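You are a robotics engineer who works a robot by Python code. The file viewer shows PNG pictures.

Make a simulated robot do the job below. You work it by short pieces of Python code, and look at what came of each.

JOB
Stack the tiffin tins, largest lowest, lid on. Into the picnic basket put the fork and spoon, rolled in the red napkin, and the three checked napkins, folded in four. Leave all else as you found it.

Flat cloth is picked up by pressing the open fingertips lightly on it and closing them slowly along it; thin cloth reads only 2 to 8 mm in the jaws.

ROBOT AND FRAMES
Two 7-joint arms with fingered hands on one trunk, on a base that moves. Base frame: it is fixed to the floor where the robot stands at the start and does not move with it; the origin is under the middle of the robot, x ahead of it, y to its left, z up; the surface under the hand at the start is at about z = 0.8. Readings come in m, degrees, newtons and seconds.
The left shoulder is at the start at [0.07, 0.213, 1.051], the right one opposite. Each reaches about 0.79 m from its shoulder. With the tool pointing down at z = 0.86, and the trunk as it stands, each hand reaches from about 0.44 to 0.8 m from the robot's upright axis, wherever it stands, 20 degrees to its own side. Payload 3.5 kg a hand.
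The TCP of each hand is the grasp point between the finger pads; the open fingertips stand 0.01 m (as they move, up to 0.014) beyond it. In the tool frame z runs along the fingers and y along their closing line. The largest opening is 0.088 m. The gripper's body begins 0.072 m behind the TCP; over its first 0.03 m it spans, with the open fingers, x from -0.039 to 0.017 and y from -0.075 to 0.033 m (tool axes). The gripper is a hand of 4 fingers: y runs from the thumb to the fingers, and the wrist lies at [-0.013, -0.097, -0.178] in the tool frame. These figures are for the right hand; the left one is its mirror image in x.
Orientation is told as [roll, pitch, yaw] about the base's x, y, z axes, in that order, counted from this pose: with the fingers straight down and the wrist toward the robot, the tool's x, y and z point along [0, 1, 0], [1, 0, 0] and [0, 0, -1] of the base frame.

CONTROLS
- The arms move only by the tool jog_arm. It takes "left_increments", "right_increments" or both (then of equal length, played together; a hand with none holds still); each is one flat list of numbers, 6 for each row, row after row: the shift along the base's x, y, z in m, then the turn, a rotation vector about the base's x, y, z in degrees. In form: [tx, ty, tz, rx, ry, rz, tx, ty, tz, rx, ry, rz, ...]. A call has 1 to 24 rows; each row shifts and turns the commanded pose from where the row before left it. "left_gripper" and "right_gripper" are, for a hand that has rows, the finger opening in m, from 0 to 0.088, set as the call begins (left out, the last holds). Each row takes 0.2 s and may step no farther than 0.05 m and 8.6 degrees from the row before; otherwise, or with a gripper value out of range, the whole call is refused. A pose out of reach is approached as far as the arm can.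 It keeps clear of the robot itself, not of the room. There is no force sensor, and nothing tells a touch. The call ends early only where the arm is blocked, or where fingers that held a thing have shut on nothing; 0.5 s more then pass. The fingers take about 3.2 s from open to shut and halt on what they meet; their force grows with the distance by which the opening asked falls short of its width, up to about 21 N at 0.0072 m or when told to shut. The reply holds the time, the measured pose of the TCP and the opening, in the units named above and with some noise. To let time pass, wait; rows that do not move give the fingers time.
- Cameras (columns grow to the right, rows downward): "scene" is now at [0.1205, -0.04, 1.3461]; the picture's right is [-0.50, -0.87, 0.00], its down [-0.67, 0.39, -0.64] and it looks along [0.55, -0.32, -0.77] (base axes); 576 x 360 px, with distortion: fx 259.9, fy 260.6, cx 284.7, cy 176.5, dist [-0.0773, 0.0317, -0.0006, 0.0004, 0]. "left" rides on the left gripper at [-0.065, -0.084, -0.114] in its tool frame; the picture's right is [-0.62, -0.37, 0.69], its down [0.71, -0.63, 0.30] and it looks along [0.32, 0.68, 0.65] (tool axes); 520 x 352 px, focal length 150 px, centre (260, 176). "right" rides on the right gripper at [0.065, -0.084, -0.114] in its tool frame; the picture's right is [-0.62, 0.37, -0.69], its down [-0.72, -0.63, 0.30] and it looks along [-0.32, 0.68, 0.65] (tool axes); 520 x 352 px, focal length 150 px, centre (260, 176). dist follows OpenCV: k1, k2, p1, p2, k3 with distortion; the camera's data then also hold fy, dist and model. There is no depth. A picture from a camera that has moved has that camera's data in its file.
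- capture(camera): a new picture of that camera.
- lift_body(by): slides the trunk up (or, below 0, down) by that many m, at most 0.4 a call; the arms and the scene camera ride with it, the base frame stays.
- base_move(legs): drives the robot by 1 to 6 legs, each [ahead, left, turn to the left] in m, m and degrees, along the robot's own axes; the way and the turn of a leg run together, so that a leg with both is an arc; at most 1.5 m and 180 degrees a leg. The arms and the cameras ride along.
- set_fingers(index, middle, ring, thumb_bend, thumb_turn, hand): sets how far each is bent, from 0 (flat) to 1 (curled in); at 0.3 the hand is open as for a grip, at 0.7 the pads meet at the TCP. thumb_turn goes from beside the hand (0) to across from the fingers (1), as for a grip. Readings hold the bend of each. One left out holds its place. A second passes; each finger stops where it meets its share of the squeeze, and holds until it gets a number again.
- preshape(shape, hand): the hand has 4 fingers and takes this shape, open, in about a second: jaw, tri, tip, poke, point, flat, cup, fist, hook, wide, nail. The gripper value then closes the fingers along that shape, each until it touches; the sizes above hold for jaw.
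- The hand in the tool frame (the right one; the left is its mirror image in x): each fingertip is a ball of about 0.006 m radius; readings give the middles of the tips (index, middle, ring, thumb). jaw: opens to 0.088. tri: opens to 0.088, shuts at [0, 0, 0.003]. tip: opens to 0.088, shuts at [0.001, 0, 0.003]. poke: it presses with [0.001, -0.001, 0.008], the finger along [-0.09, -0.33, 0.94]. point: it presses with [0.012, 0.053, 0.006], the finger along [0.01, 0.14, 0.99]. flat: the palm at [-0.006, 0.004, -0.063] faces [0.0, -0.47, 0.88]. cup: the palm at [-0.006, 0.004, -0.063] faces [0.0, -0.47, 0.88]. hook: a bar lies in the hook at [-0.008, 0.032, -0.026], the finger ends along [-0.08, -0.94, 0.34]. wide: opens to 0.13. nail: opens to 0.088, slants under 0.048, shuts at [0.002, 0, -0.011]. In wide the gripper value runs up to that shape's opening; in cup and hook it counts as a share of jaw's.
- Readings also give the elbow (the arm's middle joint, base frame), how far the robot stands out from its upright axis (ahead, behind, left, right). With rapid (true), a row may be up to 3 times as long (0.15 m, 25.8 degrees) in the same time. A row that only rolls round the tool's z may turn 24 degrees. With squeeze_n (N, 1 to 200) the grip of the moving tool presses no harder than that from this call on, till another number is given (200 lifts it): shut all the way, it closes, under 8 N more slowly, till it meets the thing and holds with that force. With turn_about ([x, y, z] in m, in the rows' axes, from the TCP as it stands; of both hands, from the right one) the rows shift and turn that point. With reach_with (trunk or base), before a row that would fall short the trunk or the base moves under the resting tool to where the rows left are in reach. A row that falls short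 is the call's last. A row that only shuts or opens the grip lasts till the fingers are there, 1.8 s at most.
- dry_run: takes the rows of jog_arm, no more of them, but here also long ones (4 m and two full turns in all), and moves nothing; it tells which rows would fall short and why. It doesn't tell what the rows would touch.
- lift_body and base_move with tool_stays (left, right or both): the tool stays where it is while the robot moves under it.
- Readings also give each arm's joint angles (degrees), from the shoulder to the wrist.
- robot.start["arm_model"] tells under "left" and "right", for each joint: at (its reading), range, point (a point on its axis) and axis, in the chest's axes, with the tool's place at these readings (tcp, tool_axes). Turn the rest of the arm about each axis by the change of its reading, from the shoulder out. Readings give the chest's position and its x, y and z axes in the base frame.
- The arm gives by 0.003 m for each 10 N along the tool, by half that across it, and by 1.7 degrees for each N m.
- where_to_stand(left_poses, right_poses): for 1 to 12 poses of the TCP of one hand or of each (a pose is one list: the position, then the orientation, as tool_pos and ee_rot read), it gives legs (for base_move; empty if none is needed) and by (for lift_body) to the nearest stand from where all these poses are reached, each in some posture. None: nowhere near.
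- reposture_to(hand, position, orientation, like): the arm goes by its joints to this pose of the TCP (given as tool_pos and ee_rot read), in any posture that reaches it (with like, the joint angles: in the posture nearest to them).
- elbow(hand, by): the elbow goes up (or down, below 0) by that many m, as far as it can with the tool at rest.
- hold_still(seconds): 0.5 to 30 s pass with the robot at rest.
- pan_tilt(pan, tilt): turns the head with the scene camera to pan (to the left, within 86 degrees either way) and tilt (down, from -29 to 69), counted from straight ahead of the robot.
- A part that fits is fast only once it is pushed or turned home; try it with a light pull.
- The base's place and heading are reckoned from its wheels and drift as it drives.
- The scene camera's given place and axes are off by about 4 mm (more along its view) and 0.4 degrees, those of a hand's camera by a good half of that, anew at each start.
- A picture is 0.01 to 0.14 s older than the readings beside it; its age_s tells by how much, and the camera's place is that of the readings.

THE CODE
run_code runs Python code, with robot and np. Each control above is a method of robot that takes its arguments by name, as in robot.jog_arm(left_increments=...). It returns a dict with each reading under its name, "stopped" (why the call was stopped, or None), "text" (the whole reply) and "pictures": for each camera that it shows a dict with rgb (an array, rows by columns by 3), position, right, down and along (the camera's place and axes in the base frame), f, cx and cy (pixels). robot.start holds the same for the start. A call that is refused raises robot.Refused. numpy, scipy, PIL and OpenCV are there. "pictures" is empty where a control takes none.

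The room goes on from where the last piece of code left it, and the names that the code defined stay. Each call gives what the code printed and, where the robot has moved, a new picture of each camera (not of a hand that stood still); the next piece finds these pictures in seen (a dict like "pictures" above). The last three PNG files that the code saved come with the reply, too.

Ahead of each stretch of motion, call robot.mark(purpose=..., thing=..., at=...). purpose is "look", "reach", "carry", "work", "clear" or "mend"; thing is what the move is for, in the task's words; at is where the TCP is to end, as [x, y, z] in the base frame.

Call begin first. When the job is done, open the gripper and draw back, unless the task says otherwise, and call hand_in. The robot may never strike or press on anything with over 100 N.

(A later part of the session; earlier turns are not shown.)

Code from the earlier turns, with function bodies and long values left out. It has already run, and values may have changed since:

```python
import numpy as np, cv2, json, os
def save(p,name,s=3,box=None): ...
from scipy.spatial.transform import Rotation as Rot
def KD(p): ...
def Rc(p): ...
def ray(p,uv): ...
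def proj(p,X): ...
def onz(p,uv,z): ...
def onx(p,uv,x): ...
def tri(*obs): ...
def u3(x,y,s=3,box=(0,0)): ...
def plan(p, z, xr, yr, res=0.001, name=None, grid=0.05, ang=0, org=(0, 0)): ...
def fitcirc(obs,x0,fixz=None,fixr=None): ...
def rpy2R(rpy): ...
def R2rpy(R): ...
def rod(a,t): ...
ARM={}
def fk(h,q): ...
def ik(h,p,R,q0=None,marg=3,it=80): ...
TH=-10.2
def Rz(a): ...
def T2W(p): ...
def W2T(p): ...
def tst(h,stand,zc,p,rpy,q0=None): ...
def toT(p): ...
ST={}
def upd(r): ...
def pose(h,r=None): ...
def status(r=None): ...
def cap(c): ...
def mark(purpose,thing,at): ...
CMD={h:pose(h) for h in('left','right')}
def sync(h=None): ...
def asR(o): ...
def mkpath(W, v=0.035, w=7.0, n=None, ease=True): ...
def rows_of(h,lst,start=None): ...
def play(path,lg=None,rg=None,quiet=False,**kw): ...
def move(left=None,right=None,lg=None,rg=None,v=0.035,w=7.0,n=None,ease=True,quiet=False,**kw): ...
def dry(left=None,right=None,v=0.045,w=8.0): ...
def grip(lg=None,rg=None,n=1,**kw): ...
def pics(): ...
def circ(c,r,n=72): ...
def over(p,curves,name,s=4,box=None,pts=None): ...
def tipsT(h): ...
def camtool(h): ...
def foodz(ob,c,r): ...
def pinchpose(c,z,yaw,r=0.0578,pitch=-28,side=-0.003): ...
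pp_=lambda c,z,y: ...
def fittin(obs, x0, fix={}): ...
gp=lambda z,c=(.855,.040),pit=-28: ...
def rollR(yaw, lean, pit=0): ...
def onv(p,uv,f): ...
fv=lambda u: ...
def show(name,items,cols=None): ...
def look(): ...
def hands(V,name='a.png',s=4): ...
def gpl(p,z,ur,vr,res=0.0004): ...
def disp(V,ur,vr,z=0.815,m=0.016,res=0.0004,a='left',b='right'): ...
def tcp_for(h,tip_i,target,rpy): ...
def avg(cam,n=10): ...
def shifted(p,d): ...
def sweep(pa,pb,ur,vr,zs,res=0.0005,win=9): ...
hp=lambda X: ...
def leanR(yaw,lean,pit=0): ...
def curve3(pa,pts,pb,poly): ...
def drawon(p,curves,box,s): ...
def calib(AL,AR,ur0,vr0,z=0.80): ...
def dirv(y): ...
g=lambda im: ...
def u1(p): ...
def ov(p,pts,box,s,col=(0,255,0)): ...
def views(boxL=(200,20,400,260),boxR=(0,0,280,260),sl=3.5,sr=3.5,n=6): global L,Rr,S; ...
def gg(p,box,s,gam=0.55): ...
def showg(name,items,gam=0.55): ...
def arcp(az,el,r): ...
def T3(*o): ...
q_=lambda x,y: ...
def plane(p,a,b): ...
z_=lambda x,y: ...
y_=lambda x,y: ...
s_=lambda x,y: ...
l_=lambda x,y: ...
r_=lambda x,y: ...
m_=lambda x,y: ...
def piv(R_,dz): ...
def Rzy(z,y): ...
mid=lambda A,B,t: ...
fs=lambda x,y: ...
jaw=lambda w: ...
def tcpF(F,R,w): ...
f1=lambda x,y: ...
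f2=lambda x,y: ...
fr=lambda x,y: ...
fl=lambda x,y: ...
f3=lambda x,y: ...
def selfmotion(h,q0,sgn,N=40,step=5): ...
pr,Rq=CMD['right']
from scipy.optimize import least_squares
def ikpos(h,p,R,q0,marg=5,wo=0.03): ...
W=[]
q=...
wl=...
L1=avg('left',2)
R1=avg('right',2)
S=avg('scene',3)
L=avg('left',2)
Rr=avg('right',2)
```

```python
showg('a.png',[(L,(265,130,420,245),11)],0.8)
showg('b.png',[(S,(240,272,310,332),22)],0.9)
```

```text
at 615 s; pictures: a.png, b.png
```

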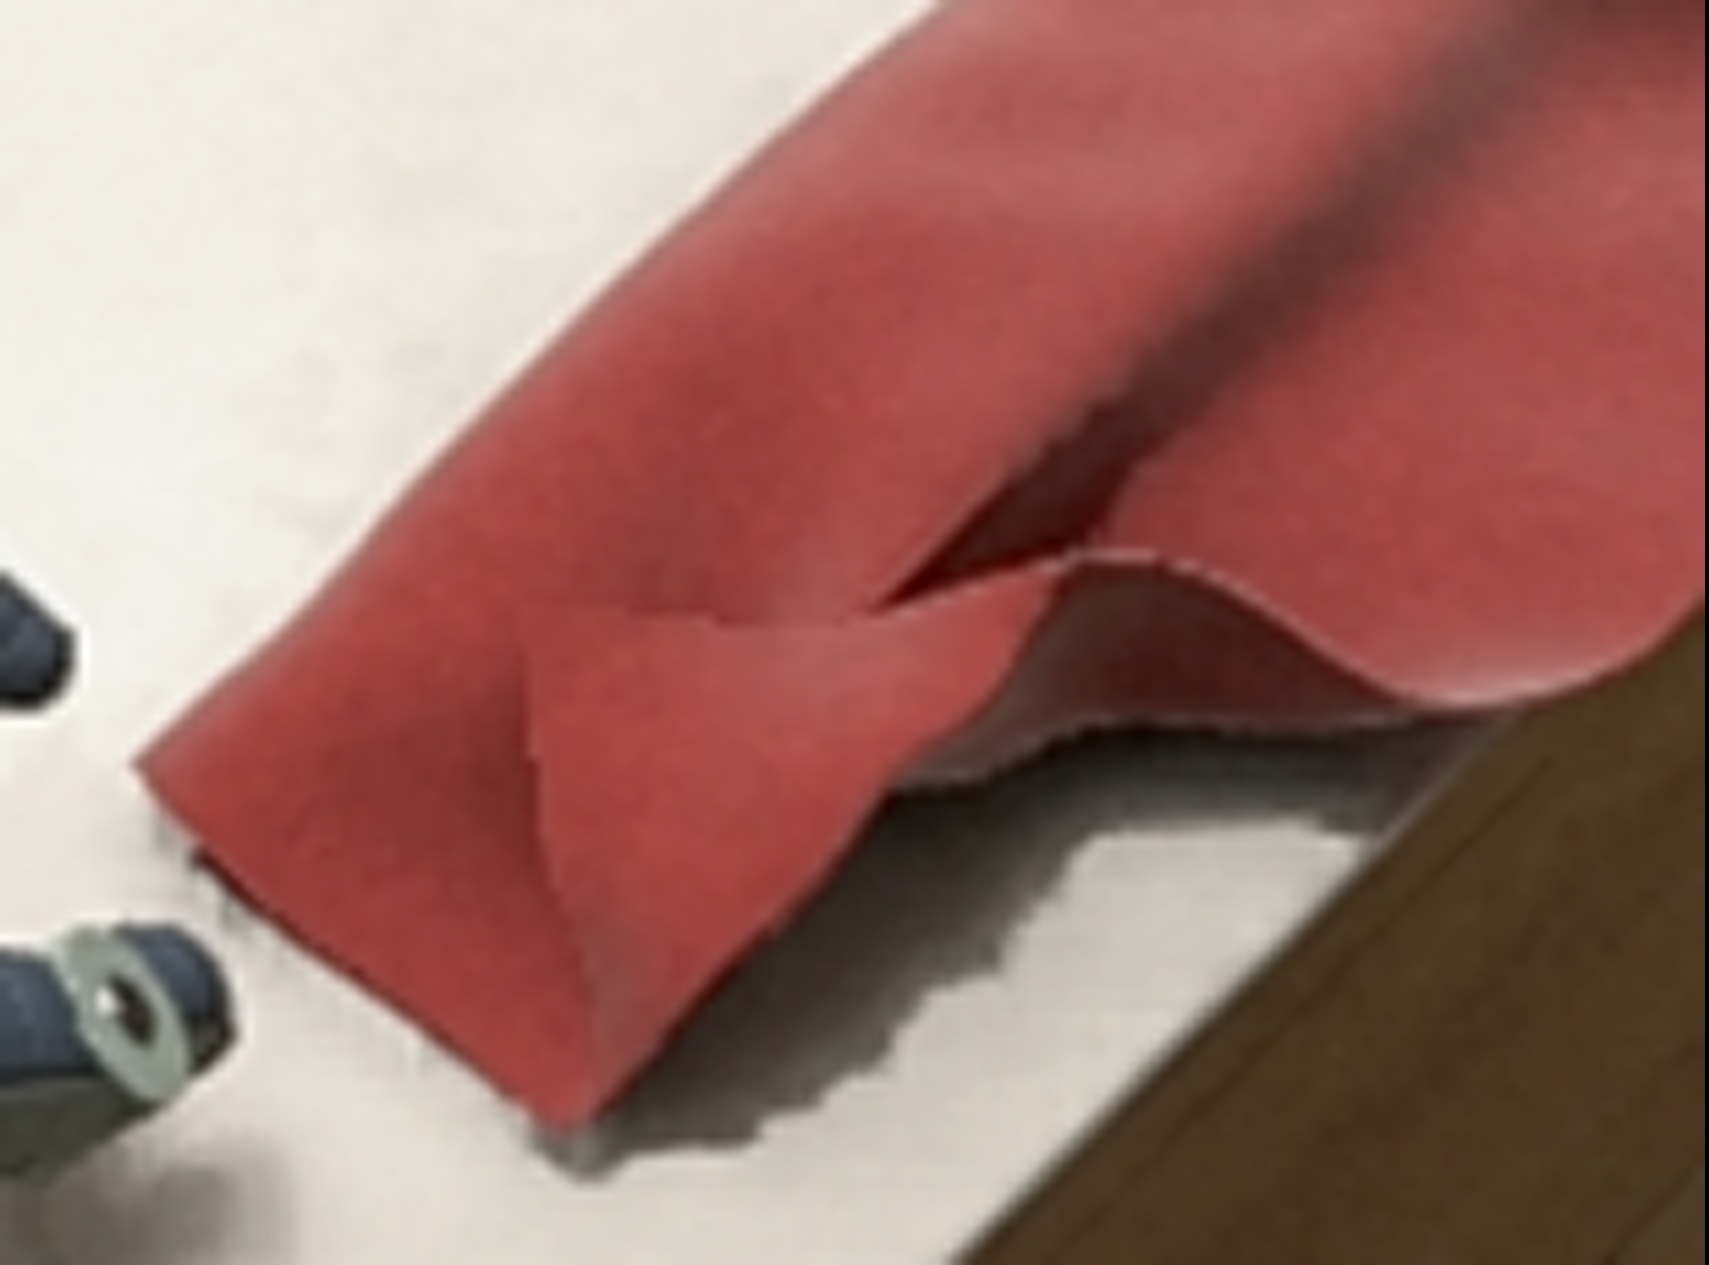

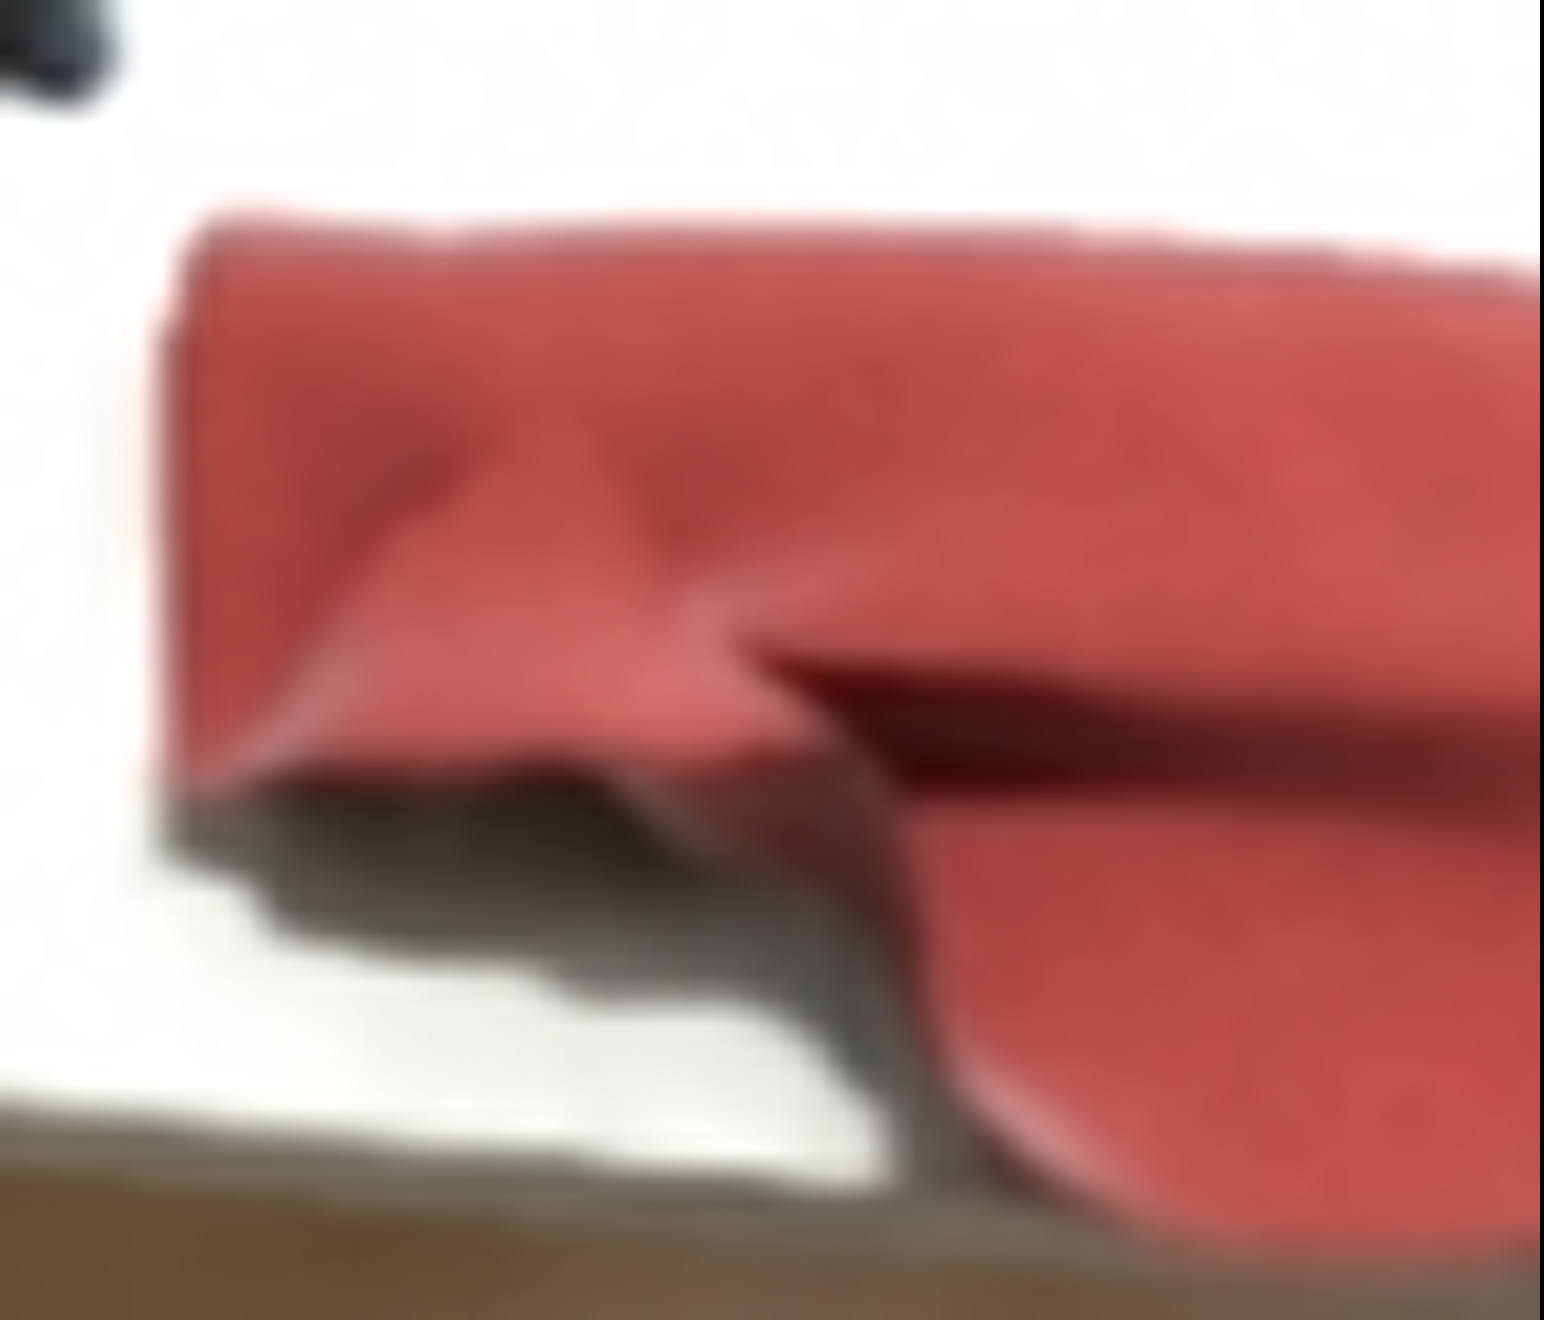

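```python
Sx=shifted(S,np.array([-0.003,0.002,0]))
fl=lambda x,y:(265+x/11-.5,130+y/11-.5);fs=lambda x,y:(240+x/22-.5,272+y/22-.5)
print('tip',tri((L,fl(520,603)),(Sx,fs(565,385))))
print('near-left',tri((L,fl(575,1140)),(Sx,fs(185,815))))
print('far-left',tri((L,fl(133,763)),(Sx,fs(200,215))))
print('hem');curve3(L,[fl(*q) for q in [(750,625),(900,603),(1060,565),(1180,560),(1300,635),(1450,705)]],Sx,[fs(*q) for q in [(565,385),(660,570),(740,670),(830,745),(900,830),(940,1000),(990,1120),(1150,1240)]])
print('side');curve3(L,[fl(*q) for q in [(540,800),(590,950),(605,1060)]],Sx,[fs(*q) for q in [(565,385),(400,540),(300,660),(210,780)]])
print(T3((S,(242.9,0)),(S,(242.9,1))) if 0 else '', L['position'])
print('far right',T3((Rr,(202,267)),(S,(341,283))))
```

```text
tip (array([ 0.4731, -0.1386,  0.8225]), [0.0019, 0.0019])
near-left (array([ 0.4281, -0.0996,  0.804 ]), [0.0015, 0.0015])
far-left (array([ 0.4949, -0.0909,  0.8128]), [0.0012, 0.0012])
hem
(332.6818181818182, 186.3181818181818) (array([ 0.4528, -0.1571,  0.8139]), [0.0001, 0.0001])
(346.3181818181818, 184.3181818181818) (array([ 0.4419, -0.1679,  0.8191]), [0.0, 0.0])
(360.8636363636364, 180.86363636363637) (array([ 0.4315, -0.1766,  0.8299]), [0.0001, 0.0001])
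(371.77272727272725, 180.4090909090909) (array([ 0.4236, -0.1834,  0.8316]), [0.0, 0.0])
(382.6818181818182, 187.22727272727272) (array([ 0.4121, -0.1877,  0.8243]), [0.0003, 0.0003])
(396.3181818181818, 193.5909090909091) (array([ 0.3986, -0.2125,  0.7879]), [0.0004, 0.0004])
side
(313.5909090909091, 202.22727272727275) (array([ 0.4518, -0.1207,  0.8236]), [0.0001, 0.0001])
(318.1363636363636, 215.86363636363637) (array([ 0.4367, -0.1117,  0.8242]), [0.0001, 0.0001])
(319.5, 225.86363636363637) (array([ 0.4287, -0.1052,  0.8183]), [0.0001, 0.0001])
 [ 0.4009 -0.0706  1.014 ]
far right (array([ 0.4989, -0.3302,  0.8488]), [0.0007, 0.0007])
at 615 s; pictures: none, as the robot has not moved
```

```python
RP=leanR(-18,15,-20);th=np.array([0.0005,-0.0295,0.003])
TP=[(0.431,-0.203,0.850),(0.431,-0.203,0.818),(0.434,-0.175,0.819),(0.433,-0.150,0.820),(0.420,-0.130,0.820),(0.392,-0.118,0.820)]
wl=[((0.462,-0.16,0.875),mid(CMD['left'][1],RP,0.7))]+[(np.array(t)-RP@th,RP) for t in TP]
dry(left=wl)
print([(wl[3][0]+RP@q).round(3) for q in jaw(0.045)*[-1,1,1]])
for ori,p in [(leanR(60,-10,-28),(0.50,-0.385,0.925))]:
    for q0 in ([100,40,20,120,-20,-60,-40],[110,40,20,110,0,30,0]):
        print(tst('right',(0.0543,-0.2264),1.1692,p,R2rpy(ori),q0))
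    print('cam',np.array(p)+ori@[0.065,-0.084,-0.114],'wrist',np.array(p)+ori@[-0.013,-0.097,-0.178])
```

```text
every row is in reach
left fingertips at the last pose, as now bent (base frame): [[0.404, -0.207, 0.837], [0.411, -0.195, 0.834], [0.417, -0.182, 0.833], [0.374, -0.189, 0.824]]
[array([ 0.486, -0.192,  0.84 ]), array([ 0.49 , -0.179,  0.836]), array([ 0.493, -0.165,  0.835]), array([ 0.434, -0.175,  0.819])]
(array([123.,  53.,  11., 114., -29., -16., -87.]), 0.0, array([ 0.29, -0.67,  1.24]))
(array([124.,  44.,   2., 113., -41., -14., -83.]), 0.0001, array([ 0.31, -0.64,  1.26]))
cam [ 0.3899 -0.4689  0.9966] wrist [ 0.4433 -0.5476  1.0327]
at 615 s; pictures: scene
```

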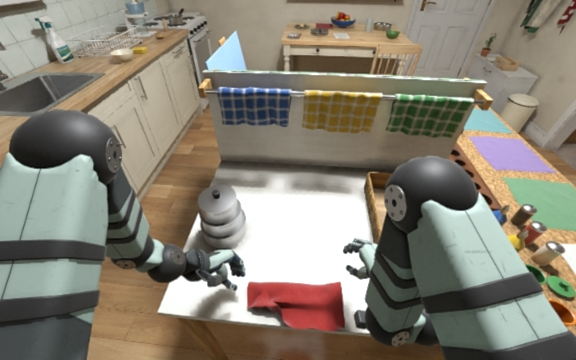

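```python
def repost(h,p,R,like):
    Rw=Rot.from_euler('z',TH,degrees=True).as_matrix()@R
    return upd(robot.reposture_to(hand=h,position=[float(x) for x in T2W(p)],orientation=[float(x) for x in R2rpy(Rw)],like=[float(x) for x in like]))
Rw=Rot.from_euler('z',TH,degrees=True).as_matrix()@pose('right')[1];print(R2rpy(Rw),ST['right_ee_rot'])
Rv=leanR(72,-5,-32);pv=np.array([0.515,-0.385,0.94])
q,e,el=tst('right',(0.0543,-0.2264),1.1692,pv,R2rpy(Rv),[115,55,20,112,-20,-10,-80]);print(q,e,el)
mark('reach','rolled red napkin',pv)
repost('right',pv,Rv,q);sync('right');status()
S=avg('scene',3);Rr=avg('right',3)
showg('b.png',[(Rr,(60,80,360,330),6)],0.55)
```

```text
[ 20.6 -31.6  -4.1] [20.6, -31.6, -4.1]
[117.  55.  21. 105. -26. -31. -92.] 0.0 [ 0.29 -0.67  1.23]
t 619.7 stopped None base [ 0.0544 -0.2265] -0.1 zc 1.1701
  left [ 0.4681 -0.0756  0.8749] [-25.3   7.3 -11.6] w 0.0241 jaw q [126.3, 5.4, -15.0, 126.1, -42.2, 18.2, -20.0] elb [0.38 0.02 1.32]
  right [ 0.5151 -0.3852  0.9399] [  6.2 -32.   68.7] w 0.022 jaw q [118.1, 54.5, 19.2, 105.7, -27.4, -30.6, -92.3] elb [ 0.29 -0.67  1.23]
at 620 s; pictures: scene, right, b.png
```

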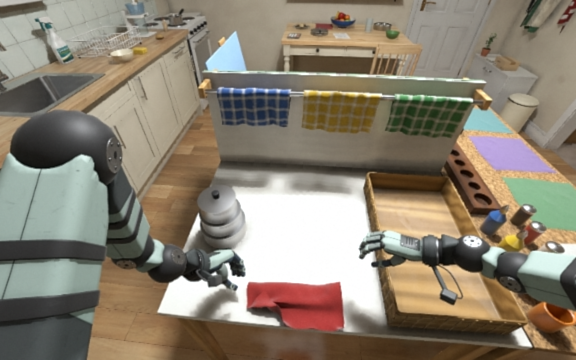

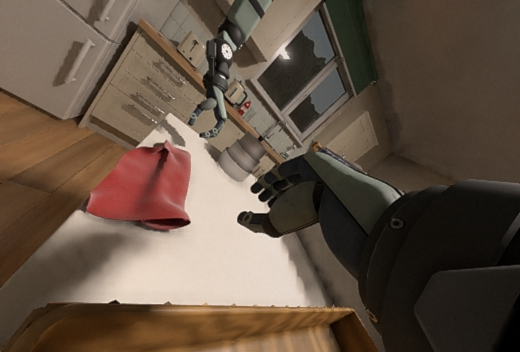

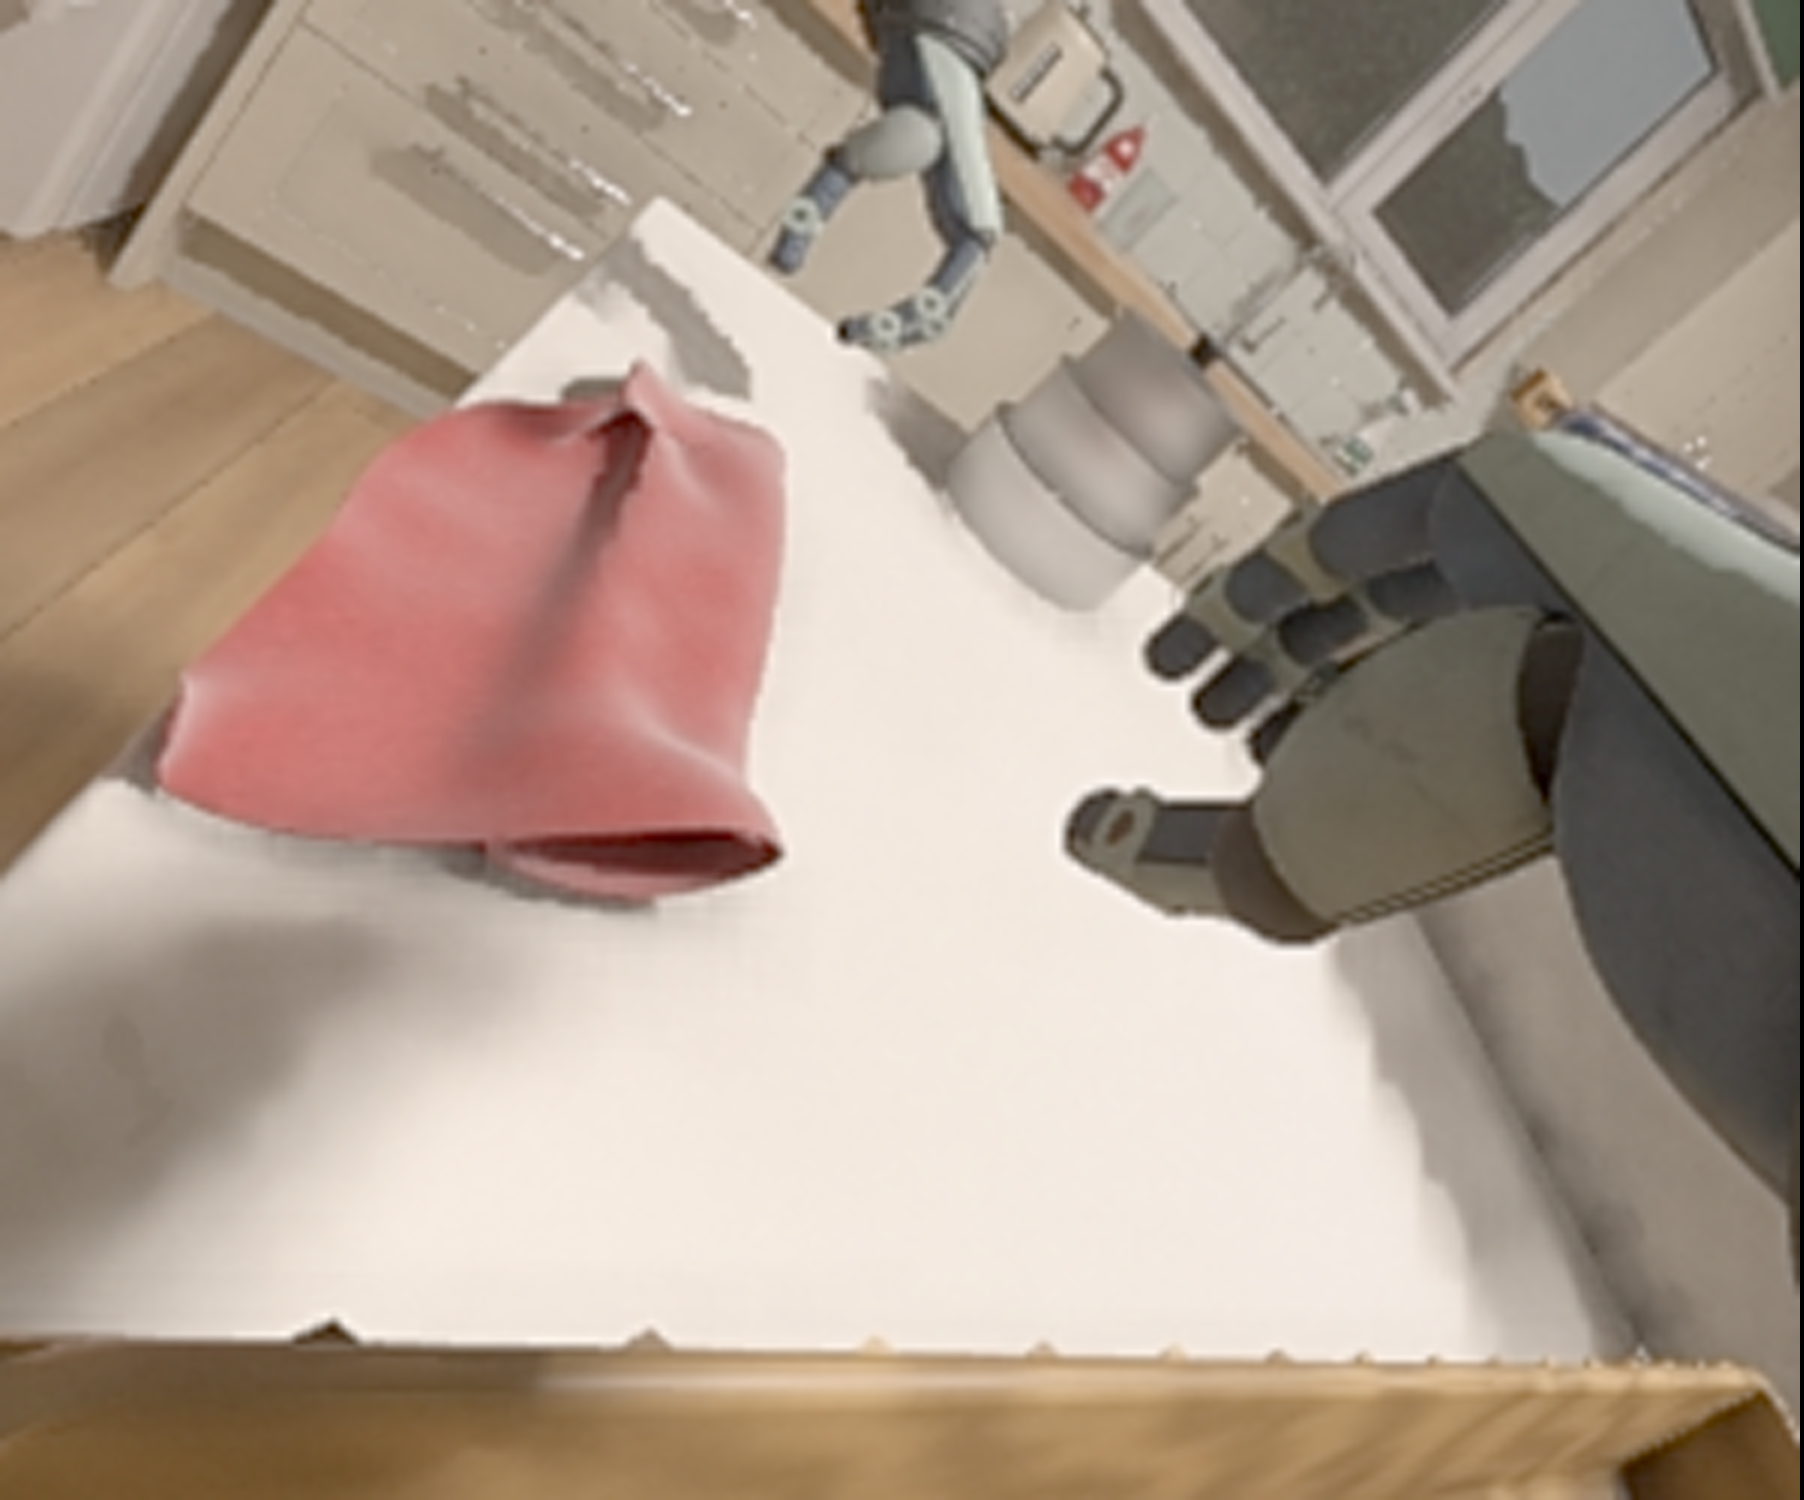

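```python
RP=leanR(-18,15,-25)
wl=[((0.462,-0.16,0.875),mid(CMD['left'][1],RP,0.7))]+[(np.array(t)-RP@th,RP) for t in TP]
r=dry(left=wl)
mark('mend','red napkin corner',wl[-1][0])
move(left=wl[:3],lg=0.045,v=0.02)
S=avg('scene',2);L=avg('left',2);Rr=avg('right',2)
showg('b.png',[(Rr,(110,110,220,200),9),(L,(180,130,400,330),4)],0.6)
print(tipsT('left'))
```

```text
every row is in reach
left fingertips at the last pose, as now bent (base frame): [[0.404, -0.205, 0.841], [0.41, -0.194, 0.837], [0.416, -0.18, 0.836], [0.374, -0.189, 0.825]]
left rows 10 at [ 0.4573 -0.2075  0.8327] [-16.5 -24.  -11.1] w 0.0437 err [ 1.   0.1 -0.1] 0.1 t 623.1
[[ 0.4819 -0.2177  0.8427]
 [ 0.4871 -0.2053  0.8401]
 [ 0.4904 -0.1912  0.8384]
 [ 0.4318 -0.2035  0.8197]]
at 623 s; pictures: scene, left, b.png
```

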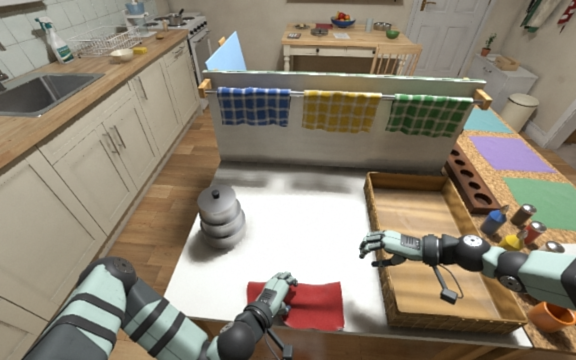

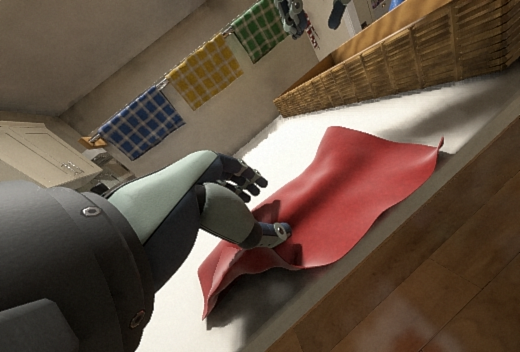

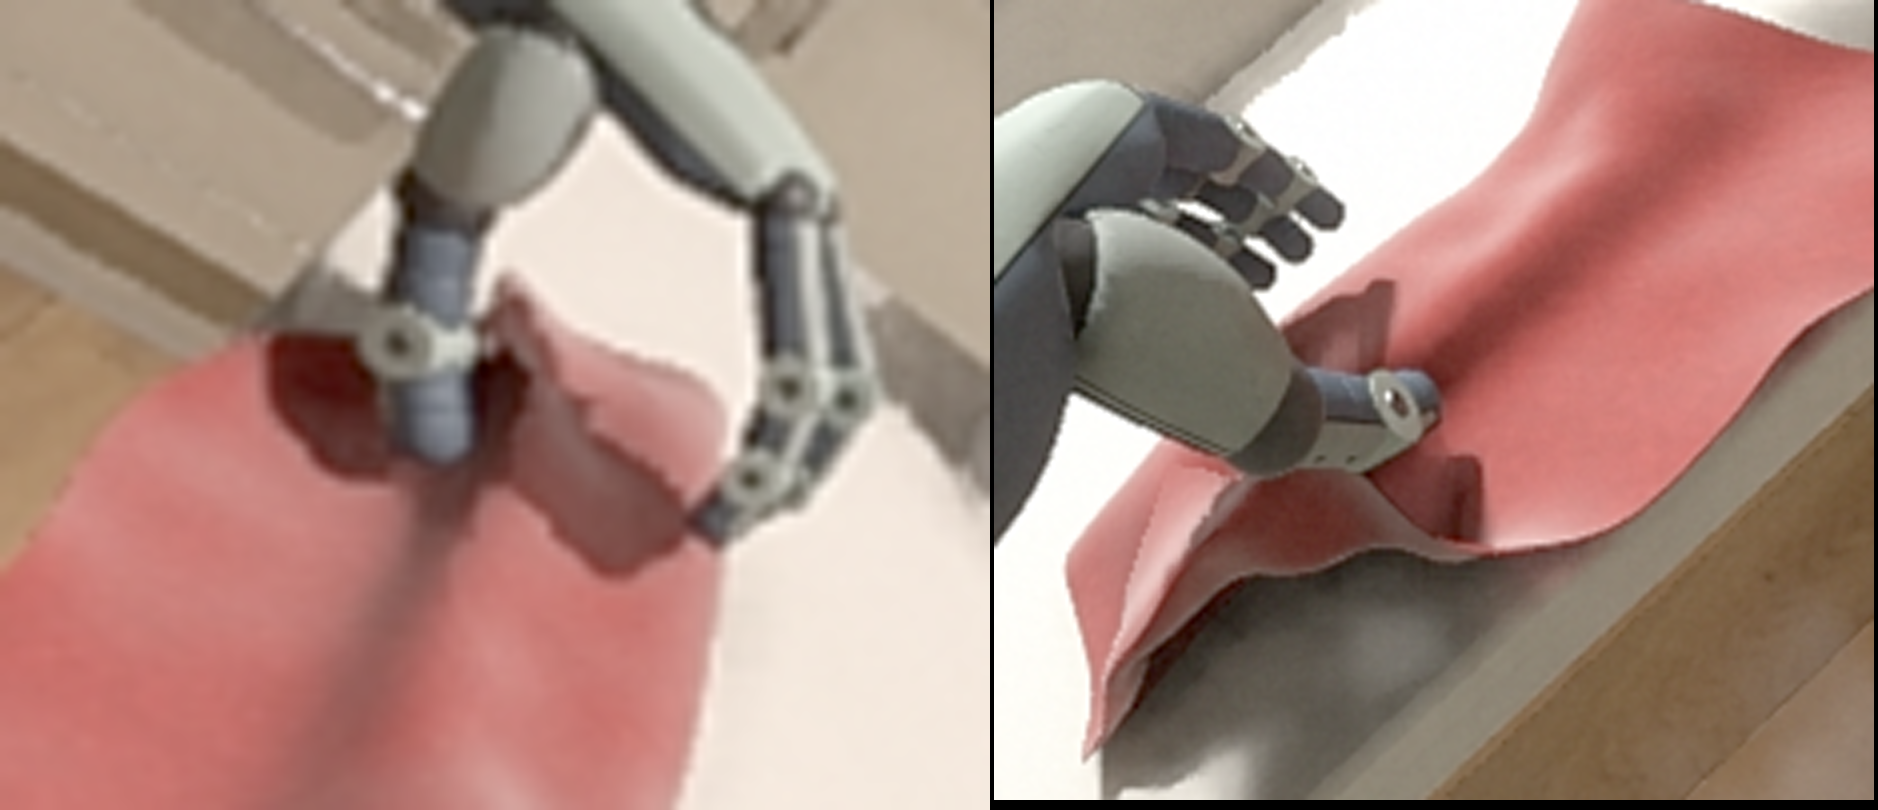

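```python
move(left=wl[3:],v=0.012)
S=avg('scene',2);L=avg('left',2);Rr=avg('right',2)
showg('b.png',[(Rr,(90,100,220,200),8),(L,(200,100,420,300),4)],0.6)
plan(u1(S),0.815,(0.36,0.58),(-0.40,-0.06),0.00025,'c.png');status()
```

```text
left rows 10 at [ 0.4186 -0.1221  0.8353] [-16.6 -24.1 -10.9] w 0.0437 err [1.4 0.5 0.5] 0.2 t 625.5
t 625.5 stopped None base [ 0.0543 -0.2264] -0.1 zc 1.1696
  left [ 0.4186 -0.1221  0.8353] [-16.6 -24.1 -10.9] w 0.0437 jaw q [59.9, 50.2, 42.3, 136.0, -72.3, 41.4, -131.6] elb [0.29 0.2  1.05]
  right [ 0.5151 -0.3851  0.9404] [  6.2 -31.9  68.6] w 0.022 jaw q [118.2, 54.4, 19.3, 105.6, -27.4, -30.7, -92.1] elb [ 0.29 -0.67  1.23]
at 625 s; pictures: scene, left, b.png, c.png
```

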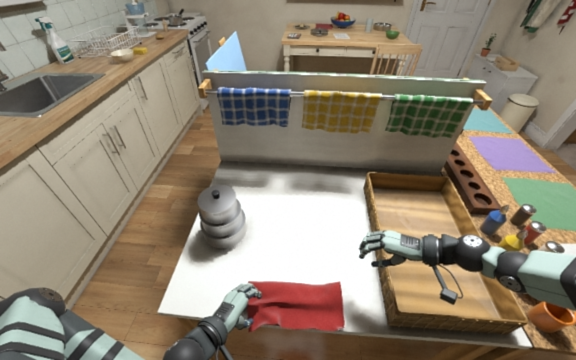

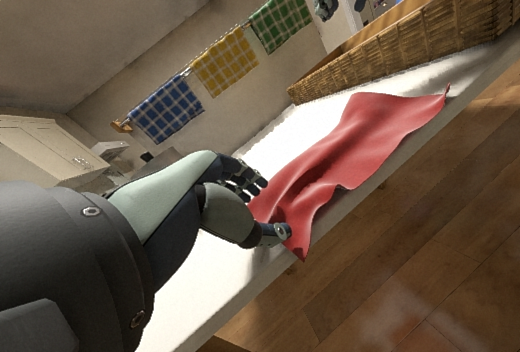

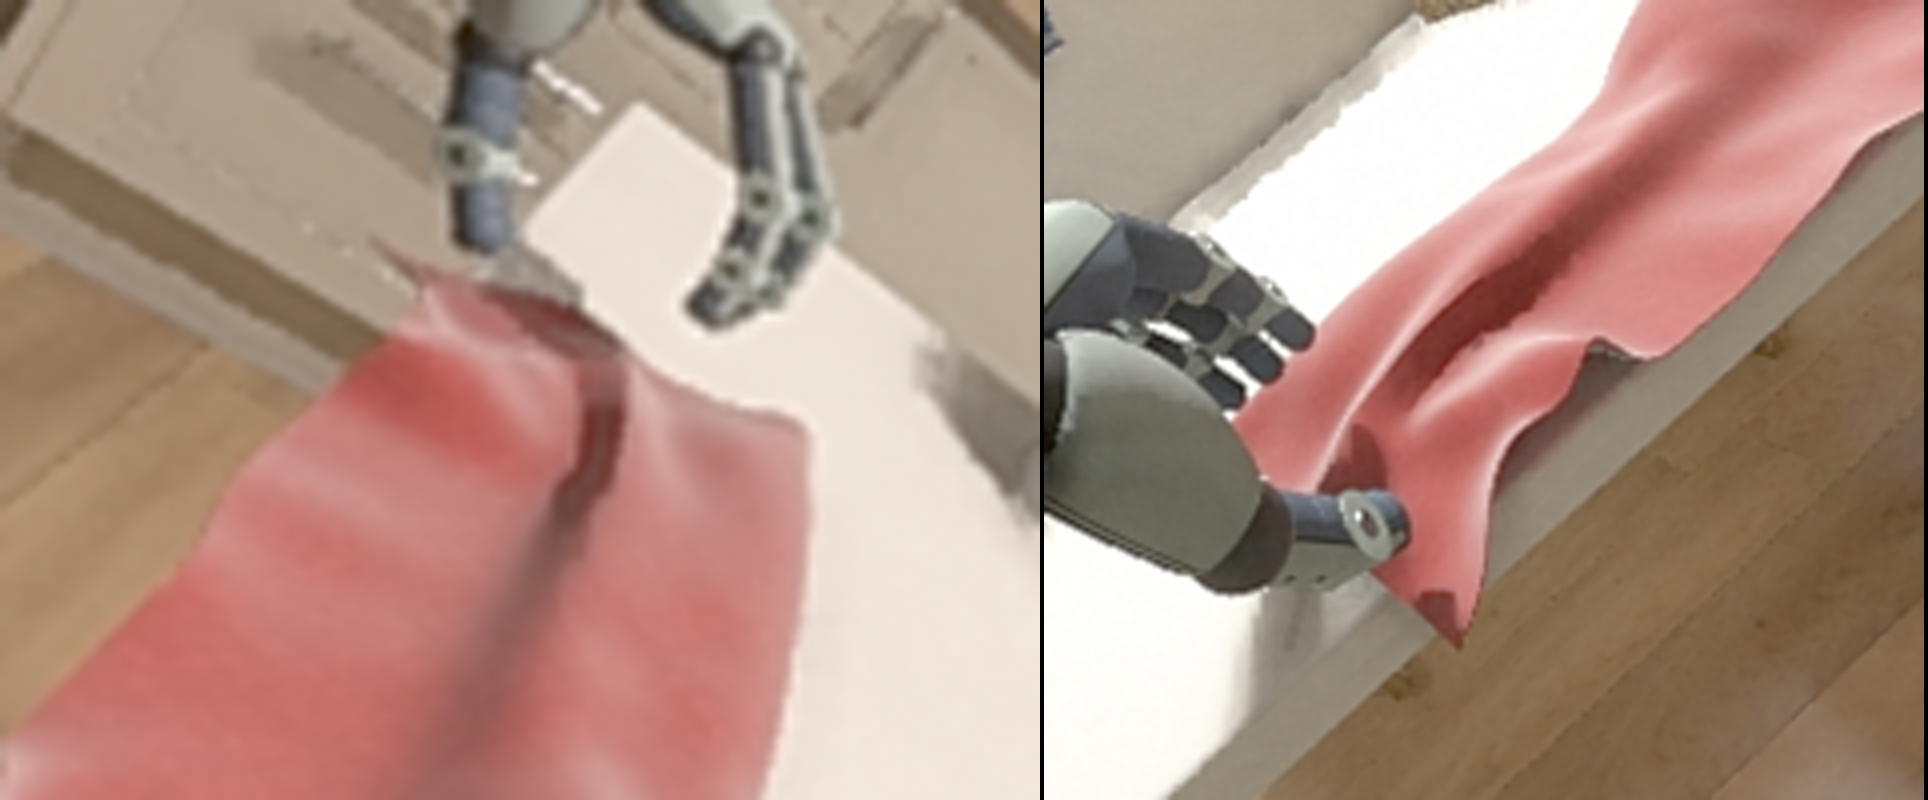

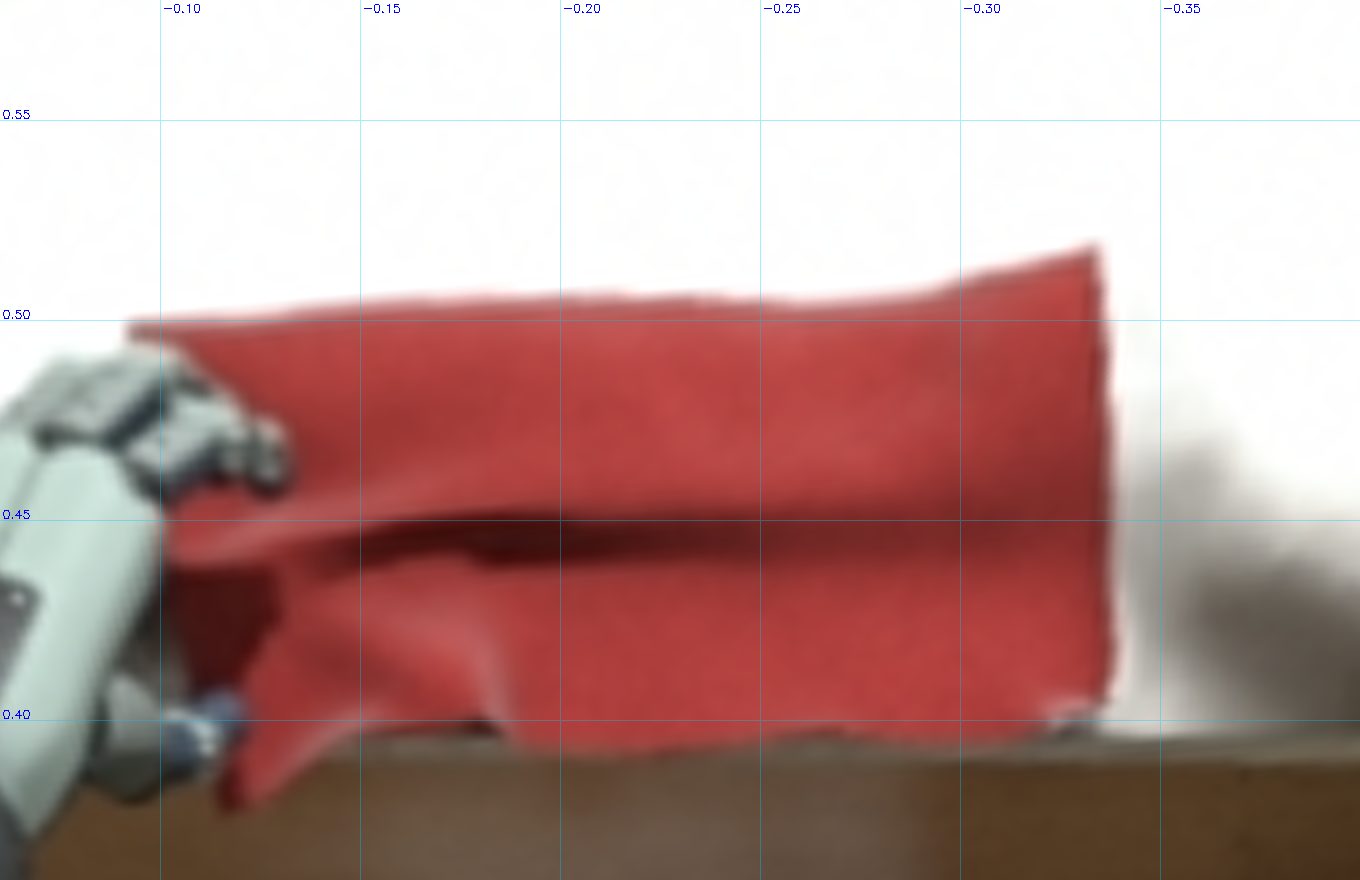

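```python
Rr=avg('right',5)
showg('b.png',[(Rr,(125,195,205,245),20)],0.5)
for q,zs in [((141.2,220.5),(0.803,0.81)),((166.7,230),(0.803,0.81,0.815)),((190.5,222.5),(0.82,0.83,0.84)),((170,217.7),(0.83,0.84)),((86.5,211.5),(0.803,))]:
    print(q,[onz(Rr,(q[0]-.5,q[1]-.5),z).round(3) for z in zs])
print(T3((Rr,(190.5,222.5)),(S,(341,283))))
curve3(Rr,[(100,216),(120,219.5),(141,219.7),(155,218),(170,217.2),(183,218.5)],S,[(344,327),(343.5,312),(342,297),(341,283)])
```

```text
(141.2, 220.5) [array([ 0.46 , -0.325,  0.803]), array([ 0.459, -0.331,  0.81 ])]
(166.7, 230) [array([ 0.495, -0.328,  0.803]), array([ 0.492, -0.334,  0.81 ]), array([ 0.49 , -0.338,  0.815])]
(190.5, 222.5) [array([ 0.52 , -0.316,  0.82 ]), array([ 0.514, -0.326,  0.83 ]), array([ 0.508, -0.336,  0.84 ])]
(170, 217.7) [array([ 0.484, -0.33 ,  0.83 ]), array([ 0.48, -0.34,  0.84])]
(86.5, 211.5) [array([ 0.41 , -0.335,  0.803])]
(array([ 0.5073, -0.3333,  0.8364]), [0.0026, 0.0026])
(100, 216) (array([ 0.4224, -0.34  ,  0.8082]), [0.0002, 0.0002])
(120, 219.5) (array([ 0.4391, -0.3399,  0.8113]), [0.0002, 0.0002])
(141, 219.7) (array([ 0.4569, -0.338 ,  0.8187]), [0.0002, 0.0002])
(155, 218) (array([ 0.4688, -0.3361,  0.8266]), [0.0001, 0.0001])
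(170, 217.2) (array([ 0.483 , -0.3345,  0.8346]), [0.0001, 0.0001])
(183, 218.5) (array([ 0.4978, -0.3336,  0.8392]), [0.0002, 0.0002])
at 625 s; pictures: b.png
```

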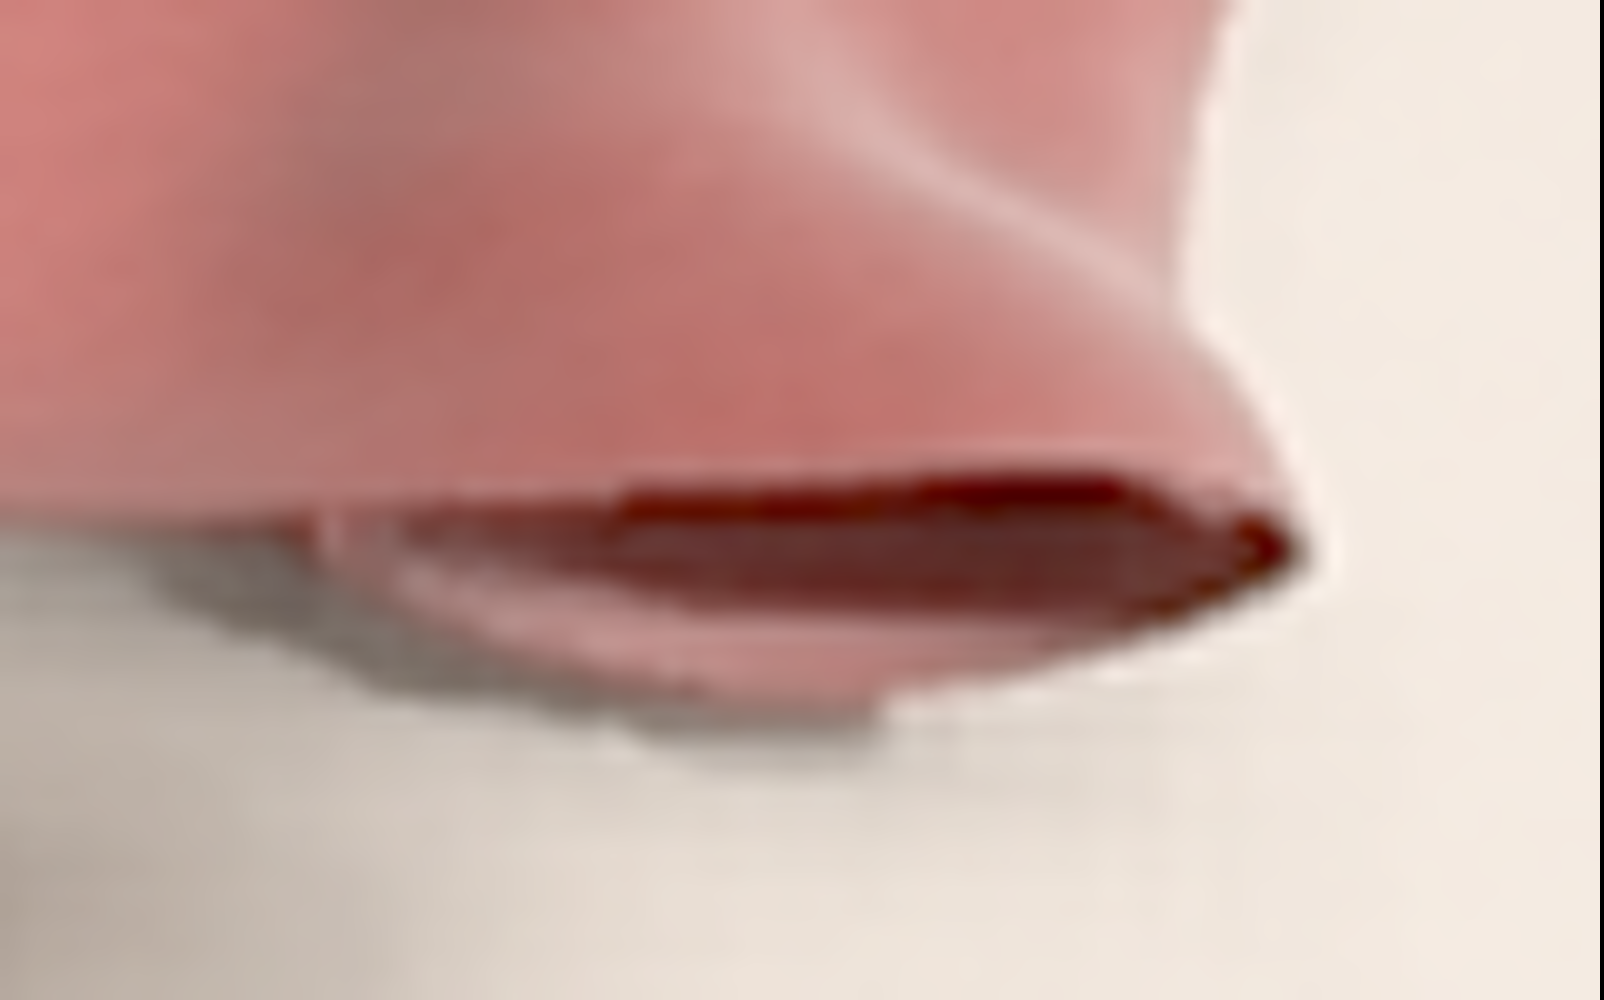

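```python
RLc=leanR(5,12,2);RRc=leanR(0,-12,20)
jl=lambda w:jaw(w)*[-1,1,1]
plc=np.array([0.486,-0.104,0.8135]);prc=np.array([0.488,-0.324,0.8235])
print((jl(0.044)@RLc.T+plc).round(4));print((jaw(0.05)@RRc.T+prc).round(4))
wl=[((0.44,-0.10,0.86),mid(CMD['left'][1],RLc,0.4)),(plc+[0,0.004,0.038],RLc)]
wr=[((0.50,-0.355,0.90),mid(CMD['right'][1],RRc,0.55)),(prc+[0.002,-0.008,0.045],RRc)]
dry(left=wl+[(plc,RLc)],right=wr+[(prc,RRc)])
```

```text
[[ 0.5143 -0.1073  0.8107]
 [ 0.5131 -0.0936  0.8077]
 [ 0.5119 -0.0794  0.8078]
 [ 0.4571 -0.1069  0.8116]]
[[ 0.5161 -0.3163  0.8114]
 [ 0.5161 -0.33    0.8085]
 [ 0.5171 -0.3443  0.8083]
 [ 0.4569 -0.3257  0.8314]]
every row is in reach
left fingertips at the last pose, as now bent (base frame): [[0.488, -0.196, 0.811], [0.49, -0.183, 0.808], [0.492, -0.168, 0.808], [0.432, -0.186, 0.812]]
right fingertips at the last pose, as now bent (base frame): [[0.439, -0.401, 0.815], [0.437, -0.416, 0.813], [0.436, -0.429, 0.811], [0.404, -0.402, 0.827]]
at 625 s; pictures: scene
```

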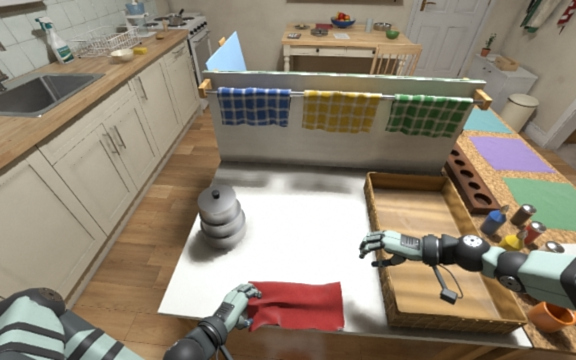

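```python
mark('reach','rolled red napkin',prc)
move(left=wl,right=wr,lg=0.046,rg=0.05,v=0.03)
S=avg('scene',3);L=avg('left',3);Rr=avg('right',3)
showg('b.png',[(Rr,(100,100,330,330),4),(L,(190,100,420,330),4)],0.6)
plan(u1(S),0.815,(0.36,0.58),(-0.40,-0.06),0.00025,'c.png');status()
```

```text
left rows 13 at [ 0.4871 -0.0998  0.8513] [-12.2   2.    4.6] w 0.0437 err [ 1.1  0.2 -0.2] 0.2 t 628.6
right rows 13 at [ 0.4894 -0.3311  0.869 ] [12.5 19.6  4.4] w 0.0483 err [-0.6  0.9  0.5] 0.3 t 628.6
t 628.6 stopped None base [ 0.0543 -0.2264] -0.1 zc 1.1691
  left [ 0.4871 -0.0998  0.8513] [-12.2   2.    4.6] w 0.0437 jaw q [110.5, 31.8, 42.1, 128.3, 38.3, 42.2, 0.2] elb [0.38 0.13 1.24]
  right [ 0.4894 -0.3311  0.869 ] [12.5 19.6  4.4] w 0.0483 jaw q [123.8, 19.6, 29.6, 117.3, 22.7, 6.1, -3.0] elb [ 0.37 -0.52  1.31]
at 629 s; pictures: scene, right, left, b.png, c.png
```

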